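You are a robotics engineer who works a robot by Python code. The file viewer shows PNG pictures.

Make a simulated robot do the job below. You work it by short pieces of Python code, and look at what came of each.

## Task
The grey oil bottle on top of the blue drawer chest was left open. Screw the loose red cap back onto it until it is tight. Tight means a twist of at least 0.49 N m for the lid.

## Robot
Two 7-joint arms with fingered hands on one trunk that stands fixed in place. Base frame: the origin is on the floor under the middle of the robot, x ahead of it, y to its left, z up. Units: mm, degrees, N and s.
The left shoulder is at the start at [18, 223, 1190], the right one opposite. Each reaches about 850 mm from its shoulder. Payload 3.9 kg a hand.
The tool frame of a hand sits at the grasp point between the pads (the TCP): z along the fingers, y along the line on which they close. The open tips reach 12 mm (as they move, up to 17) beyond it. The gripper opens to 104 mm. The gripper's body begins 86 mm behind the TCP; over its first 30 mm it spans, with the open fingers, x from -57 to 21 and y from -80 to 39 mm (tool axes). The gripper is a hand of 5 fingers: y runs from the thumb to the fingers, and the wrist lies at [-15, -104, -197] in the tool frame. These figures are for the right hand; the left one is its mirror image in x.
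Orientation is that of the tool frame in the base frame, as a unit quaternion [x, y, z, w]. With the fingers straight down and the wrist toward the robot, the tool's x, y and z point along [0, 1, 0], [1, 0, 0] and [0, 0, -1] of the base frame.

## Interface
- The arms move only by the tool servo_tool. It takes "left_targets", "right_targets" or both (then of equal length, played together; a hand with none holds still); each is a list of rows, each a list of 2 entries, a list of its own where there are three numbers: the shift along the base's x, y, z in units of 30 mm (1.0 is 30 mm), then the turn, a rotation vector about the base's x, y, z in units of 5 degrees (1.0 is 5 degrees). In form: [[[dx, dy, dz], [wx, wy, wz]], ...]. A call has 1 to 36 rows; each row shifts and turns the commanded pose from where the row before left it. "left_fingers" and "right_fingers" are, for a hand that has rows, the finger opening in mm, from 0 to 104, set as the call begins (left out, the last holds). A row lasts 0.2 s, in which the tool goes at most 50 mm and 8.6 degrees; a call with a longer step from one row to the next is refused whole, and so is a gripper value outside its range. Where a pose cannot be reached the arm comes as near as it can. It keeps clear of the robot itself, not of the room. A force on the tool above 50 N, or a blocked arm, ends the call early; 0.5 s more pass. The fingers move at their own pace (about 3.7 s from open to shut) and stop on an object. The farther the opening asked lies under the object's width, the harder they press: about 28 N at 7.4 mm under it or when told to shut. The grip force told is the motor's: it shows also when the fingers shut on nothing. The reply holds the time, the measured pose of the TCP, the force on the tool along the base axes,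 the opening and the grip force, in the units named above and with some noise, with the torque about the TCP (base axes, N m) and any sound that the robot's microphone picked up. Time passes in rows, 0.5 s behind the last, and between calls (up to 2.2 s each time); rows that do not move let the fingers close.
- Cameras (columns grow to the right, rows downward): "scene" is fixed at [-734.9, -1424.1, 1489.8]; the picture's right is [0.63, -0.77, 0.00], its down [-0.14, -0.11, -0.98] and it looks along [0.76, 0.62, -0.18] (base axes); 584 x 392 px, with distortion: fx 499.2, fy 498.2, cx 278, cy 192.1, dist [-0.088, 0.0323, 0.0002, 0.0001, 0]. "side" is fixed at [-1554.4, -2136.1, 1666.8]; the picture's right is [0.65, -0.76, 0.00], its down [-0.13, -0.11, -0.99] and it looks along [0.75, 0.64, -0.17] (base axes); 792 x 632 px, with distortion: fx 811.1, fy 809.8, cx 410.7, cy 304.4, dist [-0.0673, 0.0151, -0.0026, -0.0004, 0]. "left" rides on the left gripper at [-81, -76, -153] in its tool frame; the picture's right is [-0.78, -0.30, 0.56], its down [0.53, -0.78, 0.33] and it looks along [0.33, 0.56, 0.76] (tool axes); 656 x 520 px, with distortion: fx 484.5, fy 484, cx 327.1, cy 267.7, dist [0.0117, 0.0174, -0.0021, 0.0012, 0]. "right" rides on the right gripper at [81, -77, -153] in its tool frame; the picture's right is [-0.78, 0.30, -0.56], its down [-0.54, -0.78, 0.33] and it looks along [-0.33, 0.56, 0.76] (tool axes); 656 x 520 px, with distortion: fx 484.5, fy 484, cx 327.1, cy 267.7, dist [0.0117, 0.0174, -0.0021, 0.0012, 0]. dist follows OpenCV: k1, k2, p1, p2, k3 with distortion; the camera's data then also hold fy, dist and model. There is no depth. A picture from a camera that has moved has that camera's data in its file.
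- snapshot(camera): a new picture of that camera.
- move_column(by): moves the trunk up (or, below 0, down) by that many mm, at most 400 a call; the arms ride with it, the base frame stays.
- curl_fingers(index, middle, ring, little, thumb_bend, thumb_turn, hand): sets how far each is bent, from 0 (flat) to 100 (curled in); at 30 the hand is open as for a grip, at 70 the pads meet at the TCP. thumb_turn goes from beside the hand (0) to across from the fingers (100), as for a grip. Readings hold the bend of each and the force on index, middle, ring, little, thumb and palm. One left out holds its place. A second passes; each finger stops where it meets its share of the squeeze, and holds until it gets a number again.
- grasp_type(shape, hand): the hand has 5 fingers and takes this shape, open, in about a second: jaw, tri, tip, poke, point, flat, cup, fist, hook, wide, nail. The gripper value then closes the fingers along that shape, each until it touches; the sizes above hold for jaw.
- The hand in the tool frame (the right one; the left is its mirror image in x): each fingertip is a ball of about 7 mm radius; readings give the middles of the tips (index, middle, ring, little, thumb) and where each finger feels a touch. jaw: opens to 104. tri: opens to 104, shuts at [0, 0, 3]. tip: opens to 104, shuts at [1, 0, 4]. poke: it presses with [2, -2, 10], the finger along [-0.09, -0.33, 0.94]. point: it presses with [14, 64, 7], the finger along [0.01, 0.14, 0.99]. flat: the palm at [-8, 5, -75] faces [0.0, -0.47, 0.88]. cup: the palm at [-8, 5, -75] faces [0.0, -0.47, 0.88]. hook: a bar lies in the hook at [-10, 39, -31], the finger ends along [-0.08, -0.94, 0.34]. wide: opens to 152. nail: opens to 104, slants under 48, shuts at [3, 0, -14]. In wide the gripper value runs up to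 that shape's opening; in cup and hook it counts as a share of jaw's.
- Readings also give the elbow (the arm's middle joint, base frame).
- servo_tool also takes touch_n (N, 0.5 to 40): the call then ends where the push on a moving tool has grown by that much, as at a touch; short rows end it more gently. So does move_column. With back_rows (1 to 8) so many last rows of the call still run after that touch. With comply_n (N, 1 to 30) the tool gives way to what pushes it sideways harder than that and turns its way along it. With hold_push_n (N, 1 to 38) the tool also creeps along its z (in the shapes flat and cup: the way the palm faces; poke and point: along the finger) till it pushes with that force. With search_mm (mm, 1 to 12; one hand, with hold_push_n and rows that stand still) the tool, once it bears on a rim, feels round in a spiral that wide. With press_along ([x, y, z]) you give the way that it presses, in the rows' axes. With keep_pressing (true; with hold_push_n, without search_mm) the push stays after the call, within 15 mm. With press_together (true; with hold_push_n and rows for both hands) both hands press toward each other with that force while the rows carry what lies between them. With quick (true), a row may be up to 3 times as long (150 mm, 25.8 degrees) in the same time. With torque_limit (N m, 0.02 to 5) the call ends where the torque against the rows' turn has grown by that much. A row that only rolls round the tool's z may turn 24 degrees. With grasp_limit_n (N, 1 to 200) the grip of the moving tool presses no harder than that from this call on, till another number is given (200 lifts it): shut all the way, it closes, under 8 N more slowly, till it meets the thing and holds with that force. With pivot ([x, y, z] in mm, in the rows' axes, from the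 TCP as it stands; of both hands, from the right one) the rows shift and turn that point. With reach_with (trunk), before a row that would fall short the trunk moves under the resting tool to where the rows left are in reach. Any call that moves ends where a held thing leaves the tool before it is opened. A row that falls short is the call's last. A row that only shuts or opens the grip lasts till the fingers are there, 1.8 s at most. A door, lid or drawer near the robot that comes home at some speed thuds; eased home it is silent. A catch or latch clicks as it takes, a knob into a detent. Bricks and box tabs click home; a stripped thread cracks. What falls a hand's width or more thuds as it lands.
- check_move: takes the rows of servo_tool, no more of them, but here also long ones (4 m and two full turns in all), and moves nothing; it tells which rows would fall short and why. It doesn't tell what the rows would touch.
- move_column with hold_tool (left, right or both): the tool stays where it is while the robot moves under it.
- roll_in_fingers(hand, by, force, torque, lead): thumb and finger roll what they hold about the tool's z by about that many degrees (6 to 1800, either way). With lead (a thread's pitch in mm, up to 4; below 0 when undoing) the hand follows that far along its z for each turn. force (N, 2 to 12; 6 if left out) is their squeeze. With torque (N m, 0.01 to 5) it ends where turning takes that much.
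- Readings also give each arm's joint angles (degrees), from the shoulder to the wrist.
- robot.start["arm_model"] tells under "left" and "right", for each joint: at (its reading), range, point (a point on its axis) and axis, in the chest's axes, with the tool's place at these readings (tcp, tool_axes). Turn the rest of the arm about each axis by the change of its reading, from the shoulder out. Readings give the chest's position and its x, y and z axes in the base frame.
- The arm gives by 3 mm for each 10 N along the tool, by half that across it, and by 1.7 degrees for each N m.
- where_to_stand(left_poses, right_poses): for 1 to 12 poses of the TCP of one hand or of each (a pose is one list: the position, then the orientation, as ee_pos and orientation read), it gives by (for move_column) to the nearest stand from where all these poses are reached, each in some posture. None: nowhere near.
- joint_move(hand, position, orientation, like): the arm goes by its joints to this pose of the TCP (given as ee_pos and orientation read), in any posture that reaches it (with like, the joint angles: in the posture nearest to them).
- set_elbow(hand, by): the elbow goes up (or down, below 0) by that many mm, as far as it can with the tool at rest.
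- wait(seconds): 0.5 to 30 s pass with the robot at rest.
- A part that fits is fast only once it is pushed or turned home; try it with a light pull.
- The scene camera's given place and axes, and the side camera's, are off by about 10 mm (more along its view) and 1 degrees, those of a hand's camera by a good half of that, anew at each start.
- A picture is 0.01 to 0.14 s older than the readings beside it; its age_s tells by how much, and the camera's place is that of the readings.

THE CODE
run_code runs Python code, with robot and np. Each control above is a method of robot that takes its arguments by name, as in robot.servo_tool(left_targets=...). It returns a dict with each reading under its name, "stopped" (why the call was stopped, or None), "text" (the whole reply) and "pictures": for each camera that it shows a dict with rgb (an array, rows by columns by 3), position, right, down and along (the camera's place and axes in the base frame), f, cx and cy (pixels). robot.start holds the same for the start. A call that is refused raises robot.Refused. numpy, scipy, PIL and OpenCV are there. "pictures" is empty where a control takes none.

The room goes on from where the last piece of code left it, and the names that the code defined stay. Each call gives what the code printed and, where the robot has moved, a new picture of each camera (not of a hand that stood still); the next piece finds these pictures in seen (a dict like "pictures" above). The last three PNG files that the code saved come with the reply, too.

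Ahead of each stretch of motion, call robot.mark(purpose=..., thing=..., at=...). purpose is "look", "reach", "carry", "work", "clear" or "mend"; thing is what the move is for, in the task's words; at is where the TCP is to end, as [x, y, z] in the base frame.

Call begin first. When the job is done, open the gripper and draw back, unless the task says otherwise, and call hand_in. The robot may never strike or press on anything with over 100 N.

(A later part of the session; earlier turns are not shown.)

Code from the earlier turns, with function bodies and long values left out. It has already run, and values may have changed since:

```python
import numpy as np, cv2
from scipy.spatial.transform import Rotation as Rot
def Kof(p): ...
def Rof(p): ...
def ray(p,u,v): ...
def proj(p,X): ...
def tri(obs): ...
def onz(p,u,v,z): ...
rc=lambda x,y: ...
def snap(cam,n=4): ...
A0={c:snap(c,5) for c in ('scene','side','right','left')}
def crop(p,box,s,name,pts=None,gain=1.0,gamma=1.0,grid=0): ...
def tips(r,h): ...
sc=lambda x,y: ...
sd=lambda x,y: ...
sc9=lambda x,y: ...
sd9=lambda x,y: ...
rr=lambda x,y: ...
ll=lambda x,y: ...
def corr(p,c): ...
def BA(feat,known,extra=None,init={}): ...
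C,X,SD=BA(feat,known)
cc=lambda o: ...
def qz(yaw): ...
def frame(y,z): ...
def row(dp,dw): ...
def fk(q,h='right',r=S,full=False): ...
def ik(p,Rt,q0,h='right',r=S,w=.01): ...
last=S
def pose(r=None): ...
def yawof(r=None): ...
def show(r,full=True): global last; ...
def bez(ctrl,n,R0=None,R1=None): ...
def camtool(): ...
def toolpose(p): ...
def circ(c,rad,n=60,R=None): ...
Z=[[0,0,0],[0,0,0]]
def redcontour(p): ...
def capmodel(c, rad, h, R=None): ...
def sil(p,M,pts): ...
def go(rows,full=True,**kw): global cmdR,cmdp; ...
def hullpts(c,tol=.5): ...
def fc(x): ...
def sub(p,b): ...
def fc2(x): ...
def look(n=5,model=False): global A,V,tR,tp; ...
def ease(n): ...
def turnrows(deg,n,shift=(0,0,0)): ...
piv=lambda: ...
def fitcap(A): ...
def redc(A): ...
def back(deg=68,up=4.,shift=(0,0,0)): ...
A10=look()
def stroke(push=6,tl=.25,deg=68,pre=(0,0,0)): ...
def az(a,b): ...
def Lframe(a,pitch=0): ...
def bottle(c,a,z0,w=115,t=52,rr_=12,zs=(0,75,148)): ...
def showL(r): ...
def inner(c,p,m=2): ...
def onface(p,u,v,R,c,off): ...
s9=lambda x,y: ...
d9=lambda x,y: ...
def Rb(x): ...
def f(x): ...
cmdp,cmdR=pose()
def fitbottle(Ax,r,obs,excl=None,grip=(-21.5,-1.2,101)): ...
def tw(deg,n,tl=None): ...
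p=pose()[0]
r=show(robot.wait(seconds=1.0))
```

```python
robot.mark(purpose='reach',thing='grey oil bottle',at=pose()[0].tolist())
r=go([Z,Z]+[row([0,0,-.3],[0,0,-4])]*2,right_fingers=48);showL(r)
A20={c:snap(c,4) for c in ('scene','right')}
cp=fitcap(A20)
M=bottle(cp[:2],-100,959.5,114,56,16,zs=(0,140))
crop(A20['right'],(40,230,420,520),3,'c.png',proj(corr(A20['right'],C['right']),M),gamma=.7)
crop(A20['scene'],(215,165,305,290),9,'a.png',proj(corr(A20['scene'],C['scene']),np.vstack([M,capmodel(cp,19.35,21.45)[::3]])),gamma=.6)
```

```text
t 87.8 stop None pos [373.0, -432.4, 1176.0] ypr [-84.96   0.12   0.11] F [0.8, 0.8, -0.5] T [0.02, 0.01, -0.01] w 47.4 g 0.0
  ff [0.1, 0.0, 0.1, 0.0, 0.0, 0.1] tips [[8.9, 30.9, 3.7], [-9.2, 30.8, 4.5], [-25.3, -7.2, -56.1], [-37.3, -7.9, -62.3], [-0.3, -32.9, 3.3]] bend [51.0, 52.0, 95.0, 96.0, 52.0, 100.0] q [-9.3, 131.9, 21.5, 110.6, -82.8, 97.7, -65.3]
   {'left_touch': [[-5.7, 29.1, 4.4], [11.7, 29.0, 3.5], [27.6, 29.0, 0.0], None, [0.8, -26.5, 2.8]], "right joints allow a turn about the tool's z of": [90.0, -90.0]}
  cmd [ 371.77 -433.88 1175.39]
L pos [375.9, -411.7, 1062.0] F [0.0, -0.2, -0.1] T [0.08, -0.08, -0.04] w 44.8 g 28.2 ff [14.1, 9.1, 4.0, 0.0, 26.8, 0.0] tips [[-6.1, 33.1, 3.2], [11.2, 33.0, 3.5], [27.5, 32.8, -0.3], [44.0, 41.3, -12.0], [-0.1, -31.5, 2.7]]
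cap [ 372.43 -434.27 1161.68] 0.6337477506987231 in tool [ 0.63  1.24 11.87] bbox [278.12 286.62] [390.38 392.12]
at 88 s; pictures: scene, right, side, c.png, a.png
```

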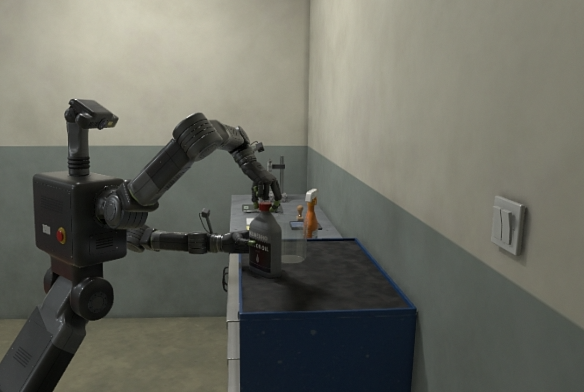

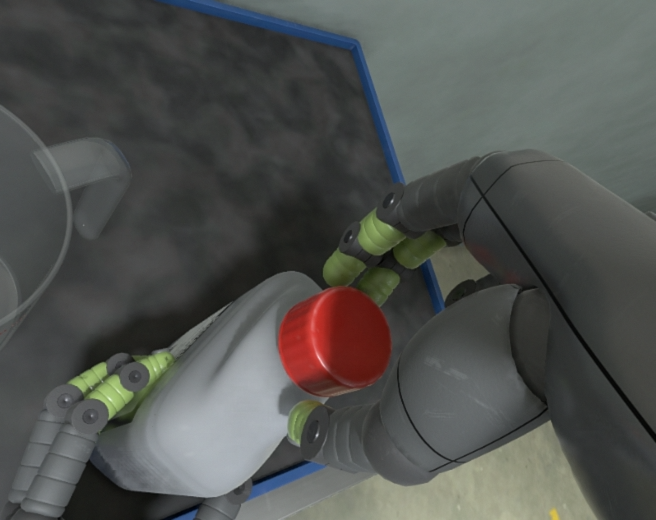

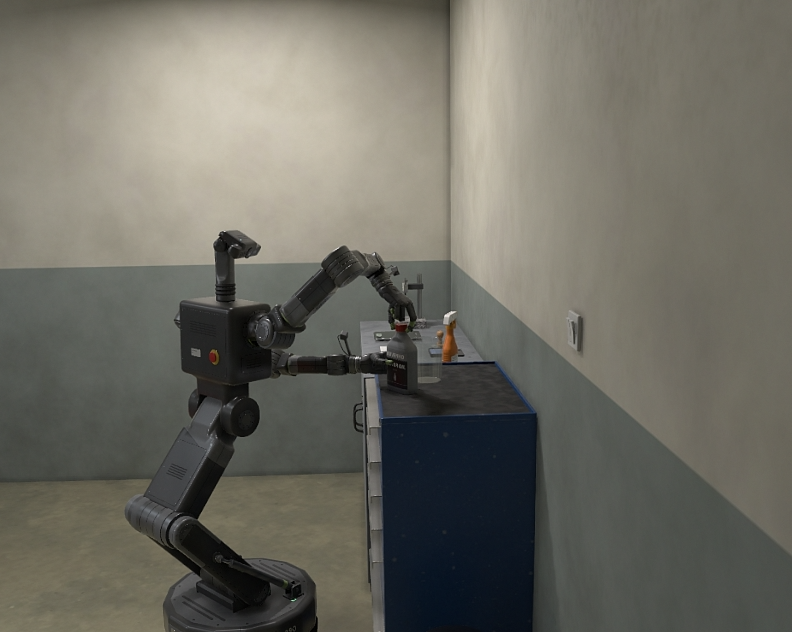

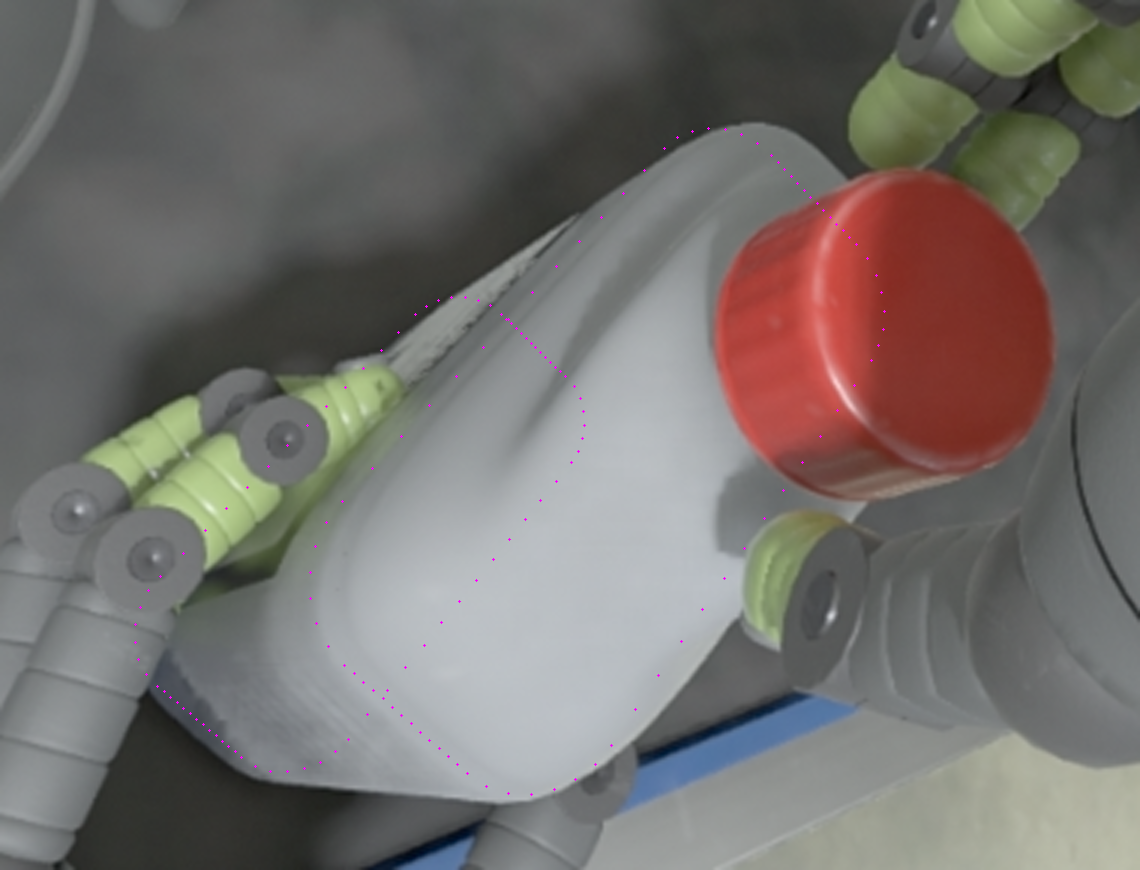

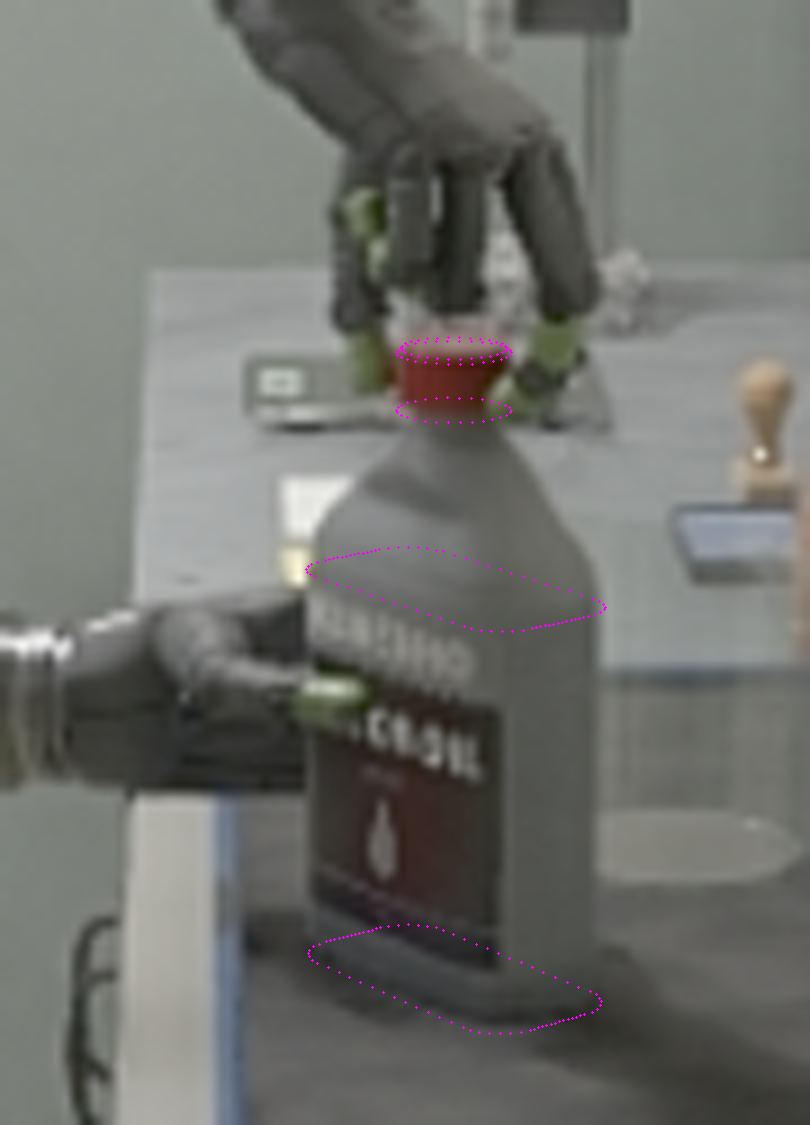

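```python
d=pose()[1].apply([2.2,0,-.5])
robot.mark(purpose='reach',thing='grey oil bottle',at=(pose()[0]+d).tolist())
r=go([row(d,[0,0,0])]+[Z]*3,right_fingers=0)
if r['stopped'] is None and r['right_gripper_force']>22:
    Lp=np.array(last['left_ee_pos'])
    bk=-np.array([np.cos(np.radians(-100)),np.sin(np.radians(-100)),0])
    gL4=Lp+bk*190+[-25,0,50]
    rowsL,_=bez([Lp,Lp+bk*110,gL4],11)
    c=robot.check_move(left_targets=rowsL)['text'];print(c)
    if c.startswith('every'):
        robot.mark(purpose='clear',thing='grey oil bottle',at=gL4.tolist())
        r=show(robot.servo_tool(left_targets=[Z]*2+rowsL,left_fingers=82));showL(r)
```

```text
t 89.1 stop None pos [374.6, -431.6, 1174.3] ypr [-84.84   0.23  -0.01] F [1.1, -0.6, -0.2] T [0.0, -0.02, 0.04] w 28.8 g 27.9
  ff [13.0, 12.0, 0.0, 0.0, 24.9, 0.0] tips [[8.7, 21.9, 4.6], [-9.9, 22.4, 3.7], [-25.1, -6.9, -58.6], [-36.2, -7.8, -65.4], [-0.2, -23.5, 2.6]] bend [58.0, 59.0, 98.0, 98.0, 58.0, 100.0] q [-9.7, 132.1, 21.6, 110.4, -82.7, 97.5, -65.3]
   {'left_mean force': [0.11, -0.02, 0.27], 'left_touch': [[-5.8, 29.4, 4.5], [10.4, 28.8, 4.3], [28.5, 29.4, 0.5], None, [0.9, -26.9, 2.7]], 'right_mean force': [0.16, -0.45, 0.3], 'right_touch': [[6.6, 19.0, 4.2], [-7.9, 17.8, 4.3], None, None, [-0.2, -18.9, 3.1]], "right joints allow a turn about the tool's z of": [80.0, -90.0]}
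  cmd [ 373.96 -433.69 1175.89]
every row is in reach
left fingertips at the last pose, as now bent (base frame): [[418.0, -234.0, 1119.0], [418.0, -235.0, 1102.0], [419.0, -232.0, 1085.0], [428.0, -223.0, 1069.0], [354.0, -224.0, 1112.0]]
t 93.8 stop None pos [374.9, -431.6, 1174.4] ypr [-84.84   0.23  -0.01] F [-0.5, 0.7, 0.2] T [0.01, -0.03, 0.0] w 27.0 g 28.5
  ff [14.3, 12.8, 0.0, 0.0, 27.4, 0.0] tips [[10.2, 22.1, 4.1], [-9.1, 22.0, 4.2], [-24.6, -4.8, -66.1], [-37.1, -6.1, -69.9], [-0.4, -24.0, 3.5]] bend [58.0, 59.0, 100.0, 100.0, 57.0, 100.0] q [-9.7, 132.0, 21.5, 110.1, -82.9, 97.4, -65.5]
   {'right_touch': [[7.2, 19.0, 4.7], [-8.6, 17.7, 3.5], None, None, [1.4, -19.1, 2.4]], "left joints allow a turn about the tool's z of": [50.0, -170.0]}
L pos [385.4, -224.8, 1112.3] F [0.3, -0.2, 0.9] T [0.0, -0.03, -0.01] w 84.0 g 0.0 ff [0.1, 0.0, 0.0, 0.0, 0.0, 0.1] tips [[-6.3, 48.3, 4.7], [10.9, 47.8, 3.9], [27.9, 49.1, -0.4], [43.6, 48.8, -15.5], [-0.5, -49.9, 3.0]]
at 94 s; pictures: scene, right, left, side
```

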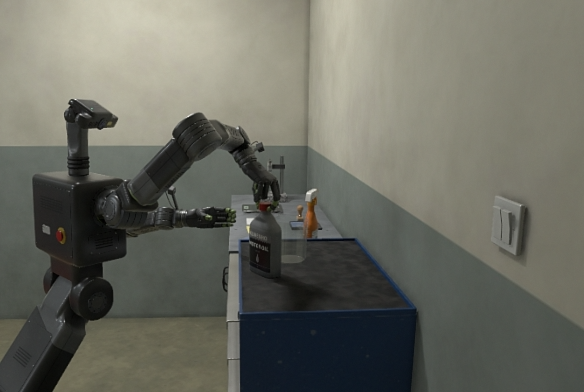

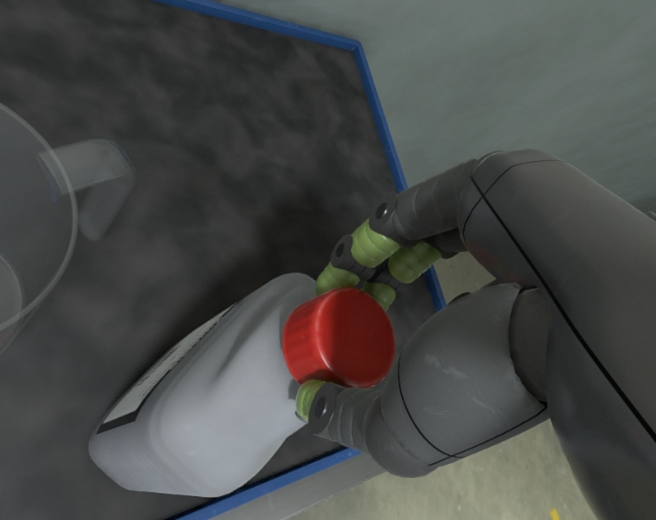

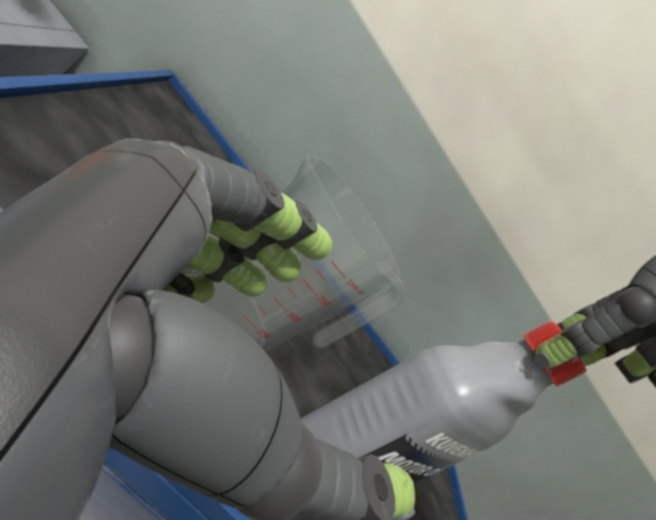

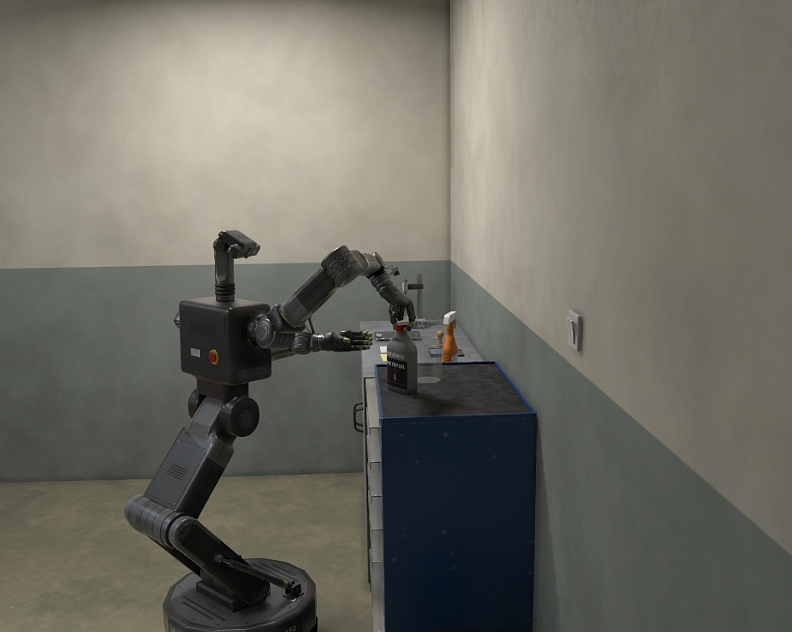

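```python
p=cmdp.copy();g=np.array([504.,-662.5,p[2]+9])
rows,pts=bez([p,p+[0,0,45],[372,-560,p[2]+22],[420,-630,p[2]+22],[g[0],g[1],p[2]+30],g],24,cmdR,qz(-48))
print(pts.round(0)[::2])
dn=[row([0,0,-k],[0,0,0]) for k in (2,2,2,2,1.5,1)]
c=robot.check_move(right_targets=rows+dn)['text'];print(c)
if c.startswith('every'):
    robot.mark(purpose='carry',thing='grey oil bottle',at=[504.,-662.5,1175.])
    up=[row([0,0,k],[0,0,0]) for k in (2,4)]
    rows=[[[a[0],a[1],a[2]-6/30/24],b] for a,b in rows]
    r=go(up+rows+dn+[Z]*2)
    A21=look()
```

```text
[[ 374. -434. 1176.]
 [ 374. -435. 1182.]
 [ 374. -445. 1193.]
 [ 376. -468. 1200.]
 [ 382. -498. 1202.]
 [ 391. -531. 1203.]
 [ 405. -564. 1202.]
 [ 424. -595. 1201.]
 [ 446. -622. 1200.]
 [ 469. -642. 1198.]
 [ 488. -655. 1195.]
 [ 502. -662. 1190.]
 [ 504. -662. 1185.]]
every row is in reach
right fingertips at the last pose, as now bent (base frame): [[527.0, -672.0, 1170.0], [512.0, -684.0, 1170.0], [483.0, -676.0, 1240.0], [473.0, -682.0, 1244.0], [488.0, -644.0, 1171.0]]
t 100.7 stop None pos [505.1, -662.8, 1175.2] ypr [-47.91   0.02  -0.26] F [-0.1, -1.1, -5.5] T [0.0, -0.03, -0.03] w 25.5 g 28.2
  ff [15.2, 14.6, 0.1, 0.0, 26.3, 0.1] tips [[9.3, 21.7, 4.4], [-9.1, 22.0, 4.2], [-24.6, -4.8, -66.1], [-36.8, -4.8, -70.4], [-0.9, -23.8, 3.1]] bend [58.0, 59.0, 100.0, 100.0, 58.0, 100.0] q [-32.6, 123.4, 26.8, 55.4, -82.1, 64.7, -144.1]
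   {'left_mean force': [0.05, -0.18, 0.27], 'right_mean force': [0.39, -0.53, -5.66], 'right_touch': [[6.4, 19.7, 4.4], [-6.9, 19.0, 4.3], None, None, [0.0, -19.0, 3.0]], "right joints allow a turn about the tool's z of": [60.0, -20.0]}
  cmd [ 504.   -662.5  1174.39]
tool [ 504.5  -663.18 1174.9 ] [-48.24   0.05  -0.15] cap-neck [ -0.28  -0.9  -10.75]
at 101 s; pictures: scene, right, side, a.png, b.png
```

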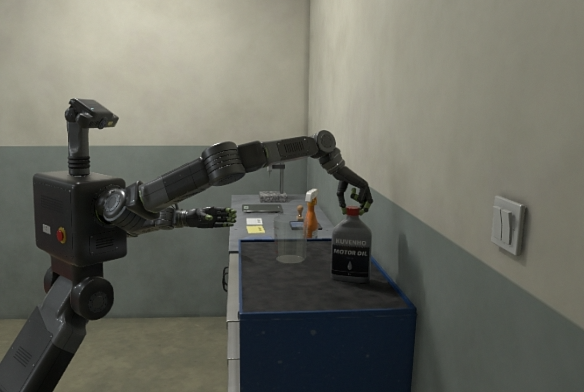

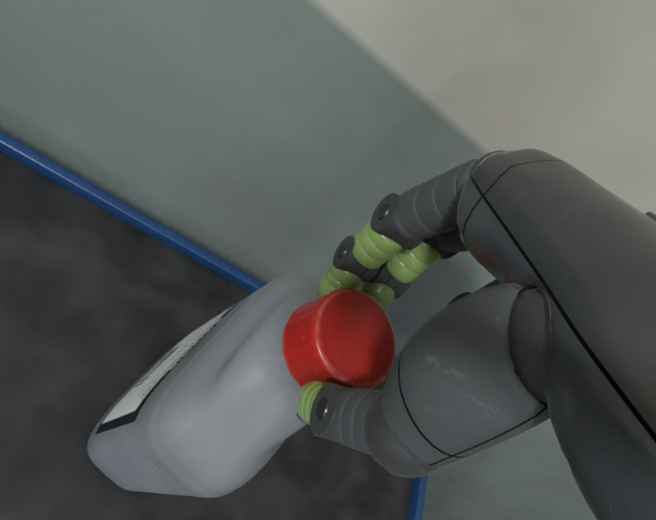

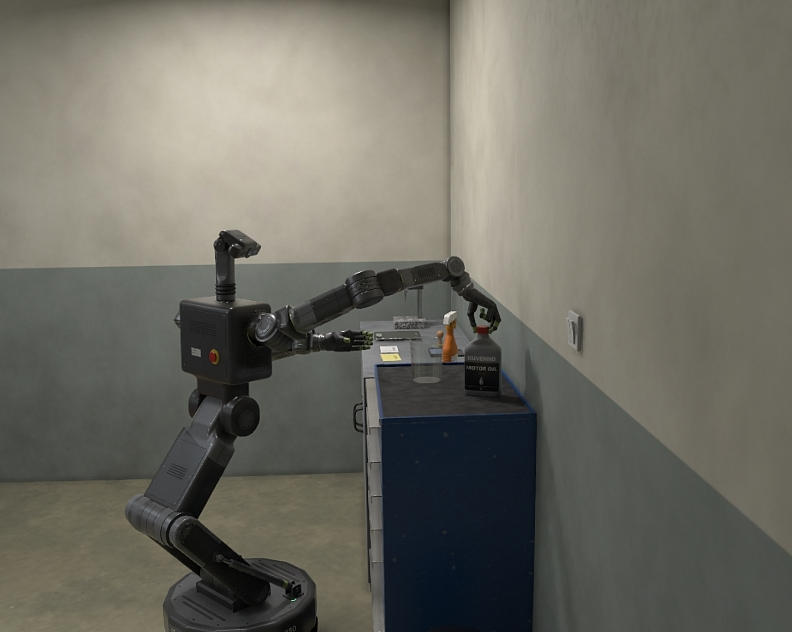

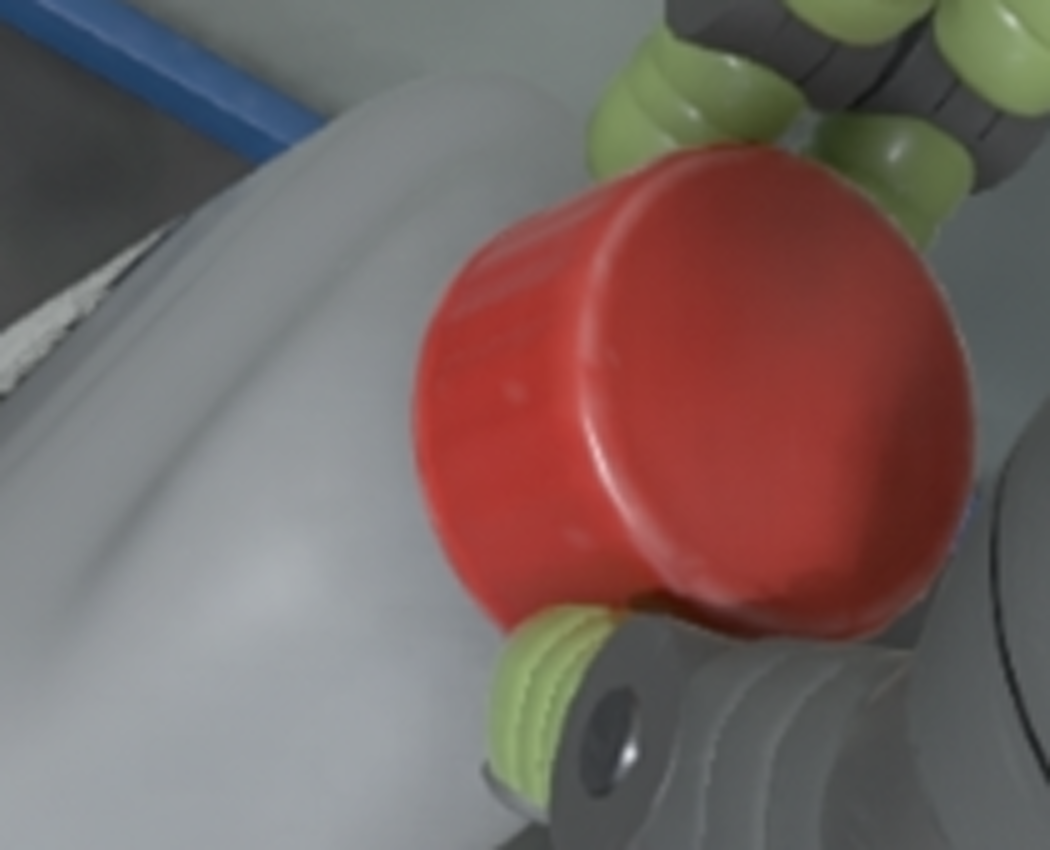

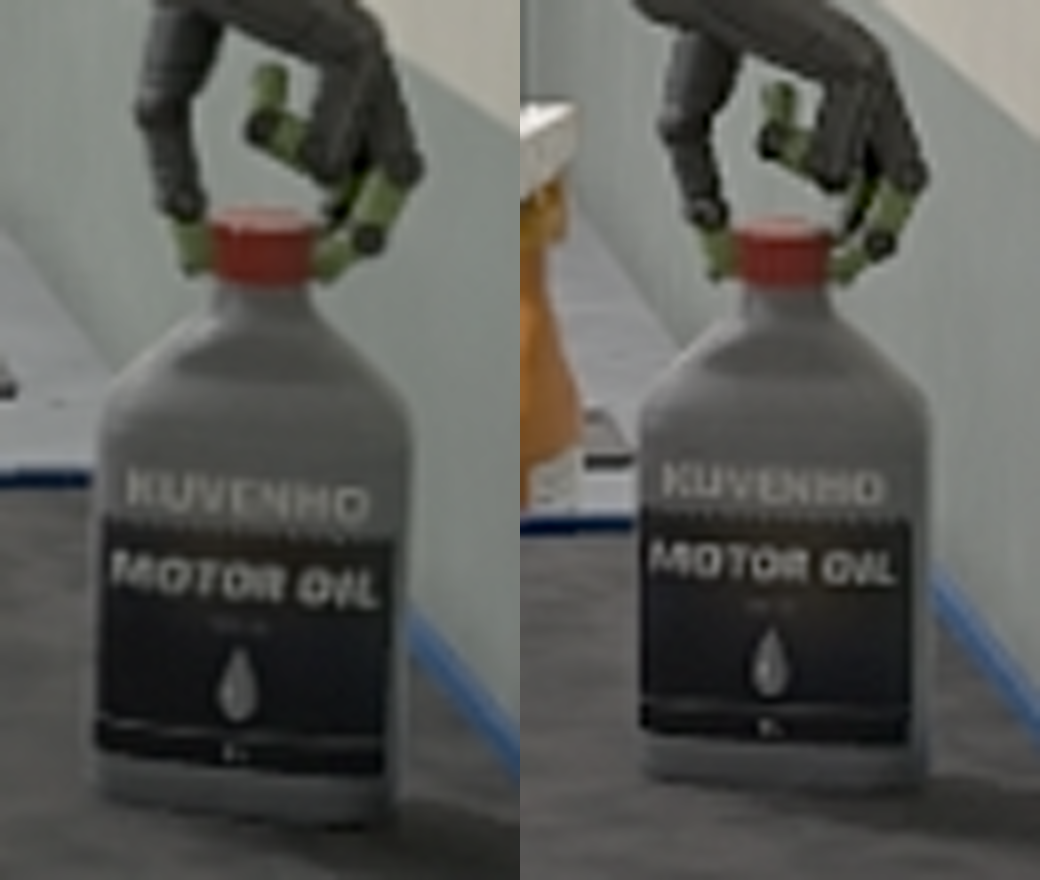

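```python
p=cmdp-[0,0,3];g=np.array([385,-540,1290.])
rows,pts=bez([p,p+[0,0,85],g+[50,-50,-5],g],11)
c=robot.check_move(right_targets=[row([0,0,-3],[0,0,0])]+rows)['text'];print(c,pts.round(0))
if c.startswith('every'):
    r=go([row([0,0,-1.5],[0,0,0])]*2)
    robot.mark(purpose='clear',thing='grey oil bottle',at=g.tolist())
    r=go([Z]*2+rows,right_fingers=75)
    A22=look();print(redc(A10),redc(A22))
    d=np.abs(A22['scene']['rgb']-A0['scene']['rgb'])*3
    crop({'rgb':d},(200,150,430,330),5,'a.png')
    print(r['text'])
```

```text
every row is in reach
right fingertips at the last pose, as now bent (base frame): [[407.0, -550.0, 1286.0], [393.0, -562.0, 1286.0], [364.0, -553.0, 1356.0], [354.0, -561.0, 1360.0], [368.0, -522.0, 1287.0]] [[ 504. -662. 1171.]
 [ 504. -662. 1177.]
 [ 503. -661. 1191.]
 [ 498. -656. 1212.]
 [ 487. -645. 1234.]
 [ 471. -628. 1254.]
 [ 452. -609. 1268.]
 [ 433. -588. 1278.]
 [ 414. -569. 1285.]
 [ 399. -554. 1288.]
 [ 389. -544. 1290.]
 [ 385. -540. 1290.]]
t 101.3 stop None pos [505.3, -662.7, 1174.7] ypr [-47.91   0.02  -0.26] F [-0.9, -0.9, 1.2] T [-0.02, -0.04, 0.01] w 25.6 g 28.1
  ff [15.3, 15.0, 0.0, 0.1, 27.2, 0.0] tips [[9.3, 21.7, 4.4], [-9.1, 22.0, 4.2], [-24.6, -4.8, -66.1], [-36.8, -4.8, -70.4], [-0.9, -23.8, 3.1]] bend [58.0, 59.0, 100.0, 100.0, 58.0, 100.0] q [-32.9, 123.4, 26.8, 55.1, -82.0, 64.4, -144.2]
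   {'right_touch': [[5.6, 19.6, 4.1], [-6.7, 17.8, 3.9], None, None, [0.0, -19.2, 3.1]], "right joints allow a turn about the tool's z of": [60.0, -20.0]}
  cmd [ 504.   -662.5  1171.39]
t 106.8 stop None pos [384.0, -539.6, 1289.5] ypr [-47.91  -0.04  -0.11] F [-0.3, -0.7, 0.0] T [0.0, -0.01, -0.02] w 77.2 g 0.0
  ff [0.0, 0.0, 0.0, 0.0, 0.0, 0.1] tips [[9.3, 44.0, 5.5], [-9.0, 44.5, 4.1], [-25.4, -6.8, -55.4], [-36.0, -8.8, -60.7], [0.4, -45.1, 2.7]] bend [41.0, 41.0, 95.0, 96.0, 41.0, 99.0] q [4.8, 121.5, 20.6, 88.5, -87.6, 89.7, -128.0]
   {"right joints allow a turn about the tool's z of": [80.0, -40.0]}
  cmd [ 385. -540. 1290.]
tool [ 385.16 -538.72 1288.03] [-48.19   0.06  -0.01] cap-neck [-119.63  123.6   102.38]
[351.3  210.02 481.45 328.9 ] [351.94 210.09 482.18 328.9 ]
time_s: 106.8
left_ee_pos: [385.3, -226.6, 1111.7]
left_orientation: [-0.517, -0.444, 0.547, -0.486]
left_ft_force: [0.2, -0.4, -0.1]
left_wrist_torque: [0.01, 0.0, 0.02]
left_width: 84.0
left_gripper_force: 0.0
left_shape: jaw
left_bend: [38.0, 39.0, 38.0, 39.0, 38.0, 98.0]
left_finger forces: [0.1, 0.1, 0.0, 0.1, 0.1, 0.0]
left_fingertips: [[-6.3, 48.3, 4.7], [10.9, 47.8, 3.9], [27.9, 49.1, -0.4], [43.6, 48.8, -15.5], [-0.5, -49.9, 3.0]]
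left_joint angles: [54.6, 12.3, -73.3, 110.9, -7.9, -30.1, 151.8]
left_elbow: [280.0, 272.1, 1000.5]
right_ee_pos: [384.0, -539.6, 1289.5]
right_orientation: [0.933, 0.359, 0.0, 0.001]
right_ft_force: [-0.3, -0.7, 0.0]
right_wrist_torque: [0.0, -0.01, -0.02]
right_width: 77.2
right_gripper_force: 0.0
right_shape: tri
right_bend: [41.0, 41.0, 95.0, 96.0, 41.0, 99.0]
right_finger forces: [0.0, 0.0, 0.0, 0.0, 0.0, 0.1]
right_fingertips: [[9.3, 44.0, 5.5], [-9.0, 44.5, 4.1], [-25.4, -6.8, -55.4], [-36.0, -8.8, -60.7], [0.4, -45.1, 2.7]]
right_joint angles: [4.8, 121.5, 20.6, 88.5, -87.6, 89.7, -128.0]
right_elbow: [27.4, -499.6, 1368.5]
right joints allow a turn about the tool's z of: [80.0, -40.0]
trunk travel left (down, up): [-305.0, 86.0]
chest position: [-20.4, -2.2, 1190.1]
chest axes: [[0.9996, 0.0001, -0.0288], [0.0, 1.0, 0.0023], [0.0288, -0.0023, 0.9996]]
at 107 s; pictures: scene, right, side, b.png, a.png
```

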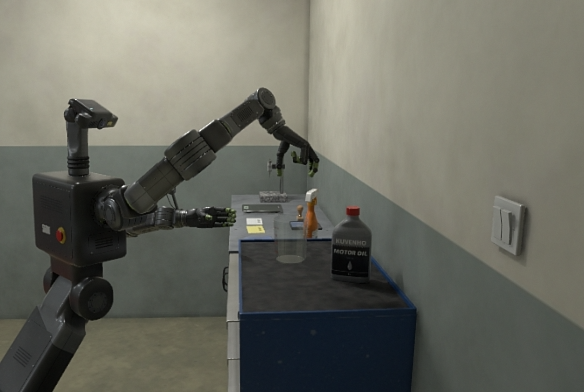

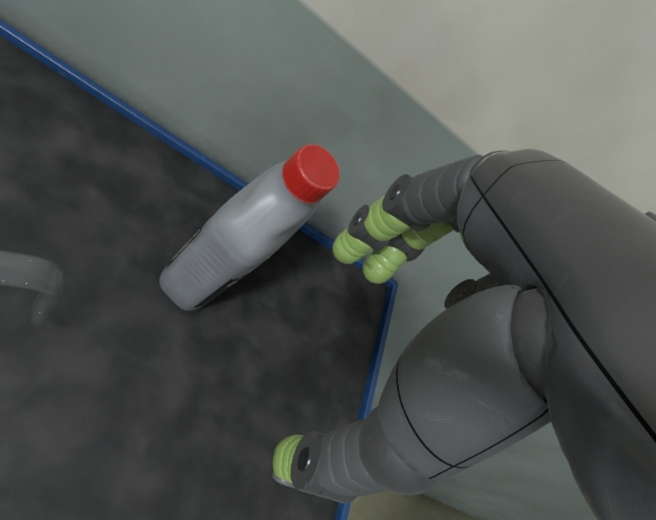

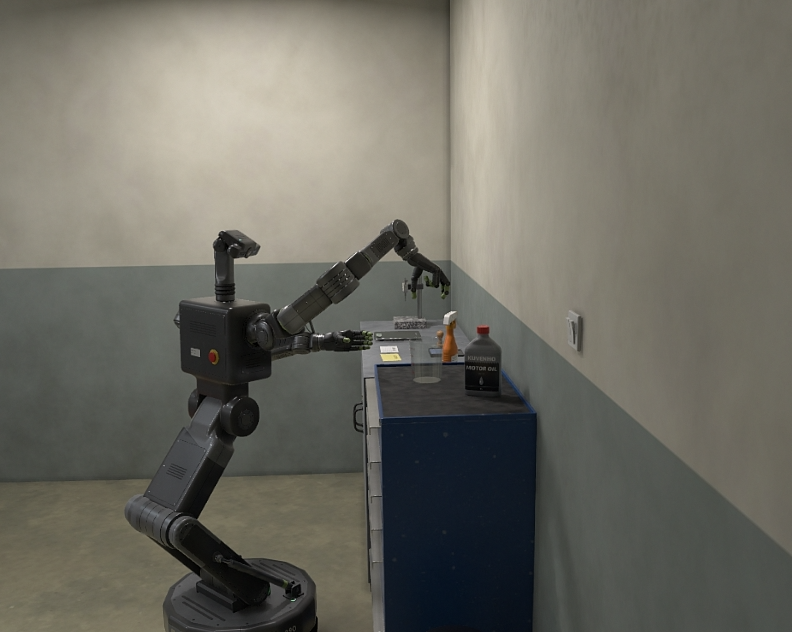

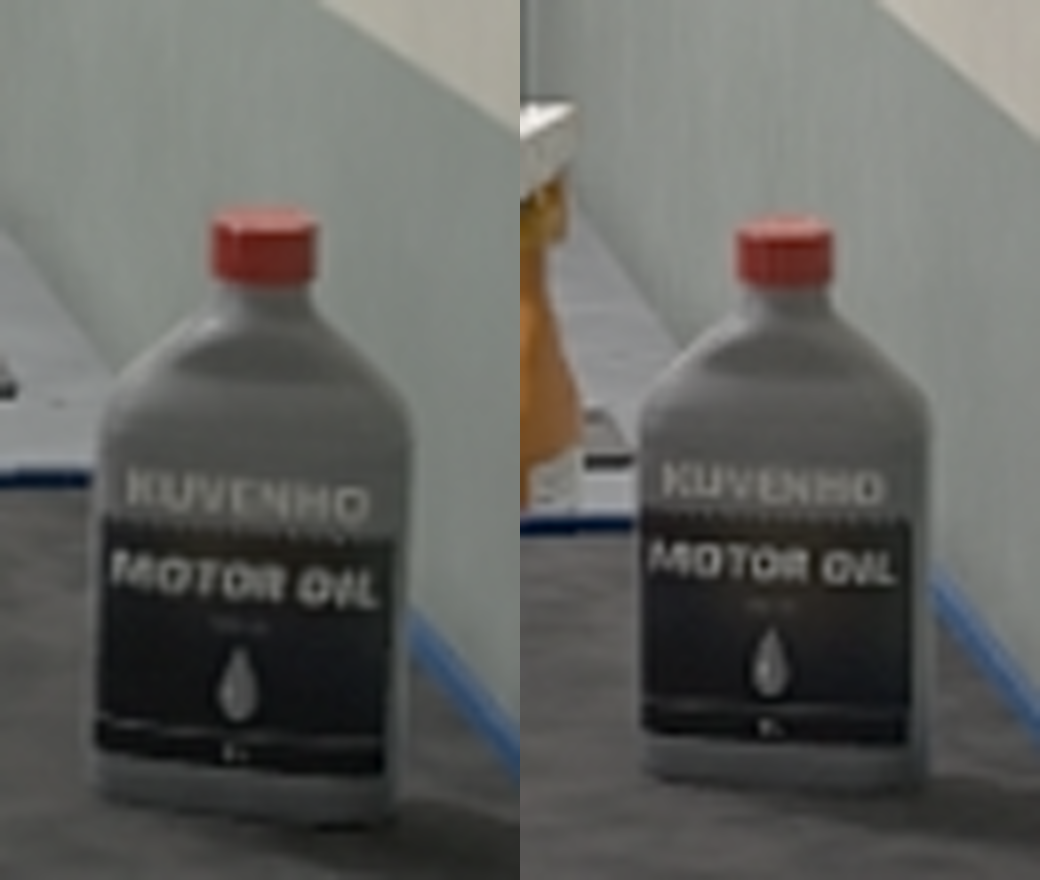

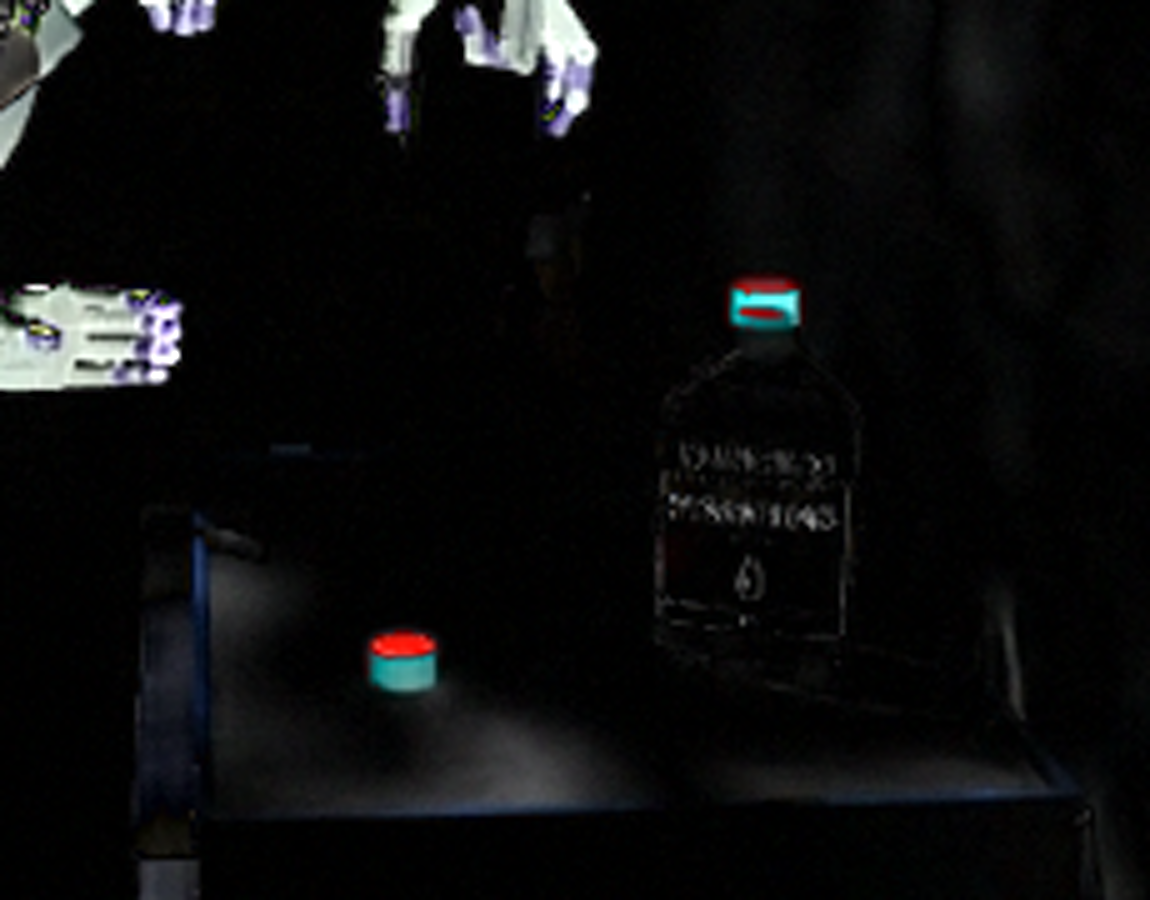

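Request:
hand_in()

```text
Handed in.
```

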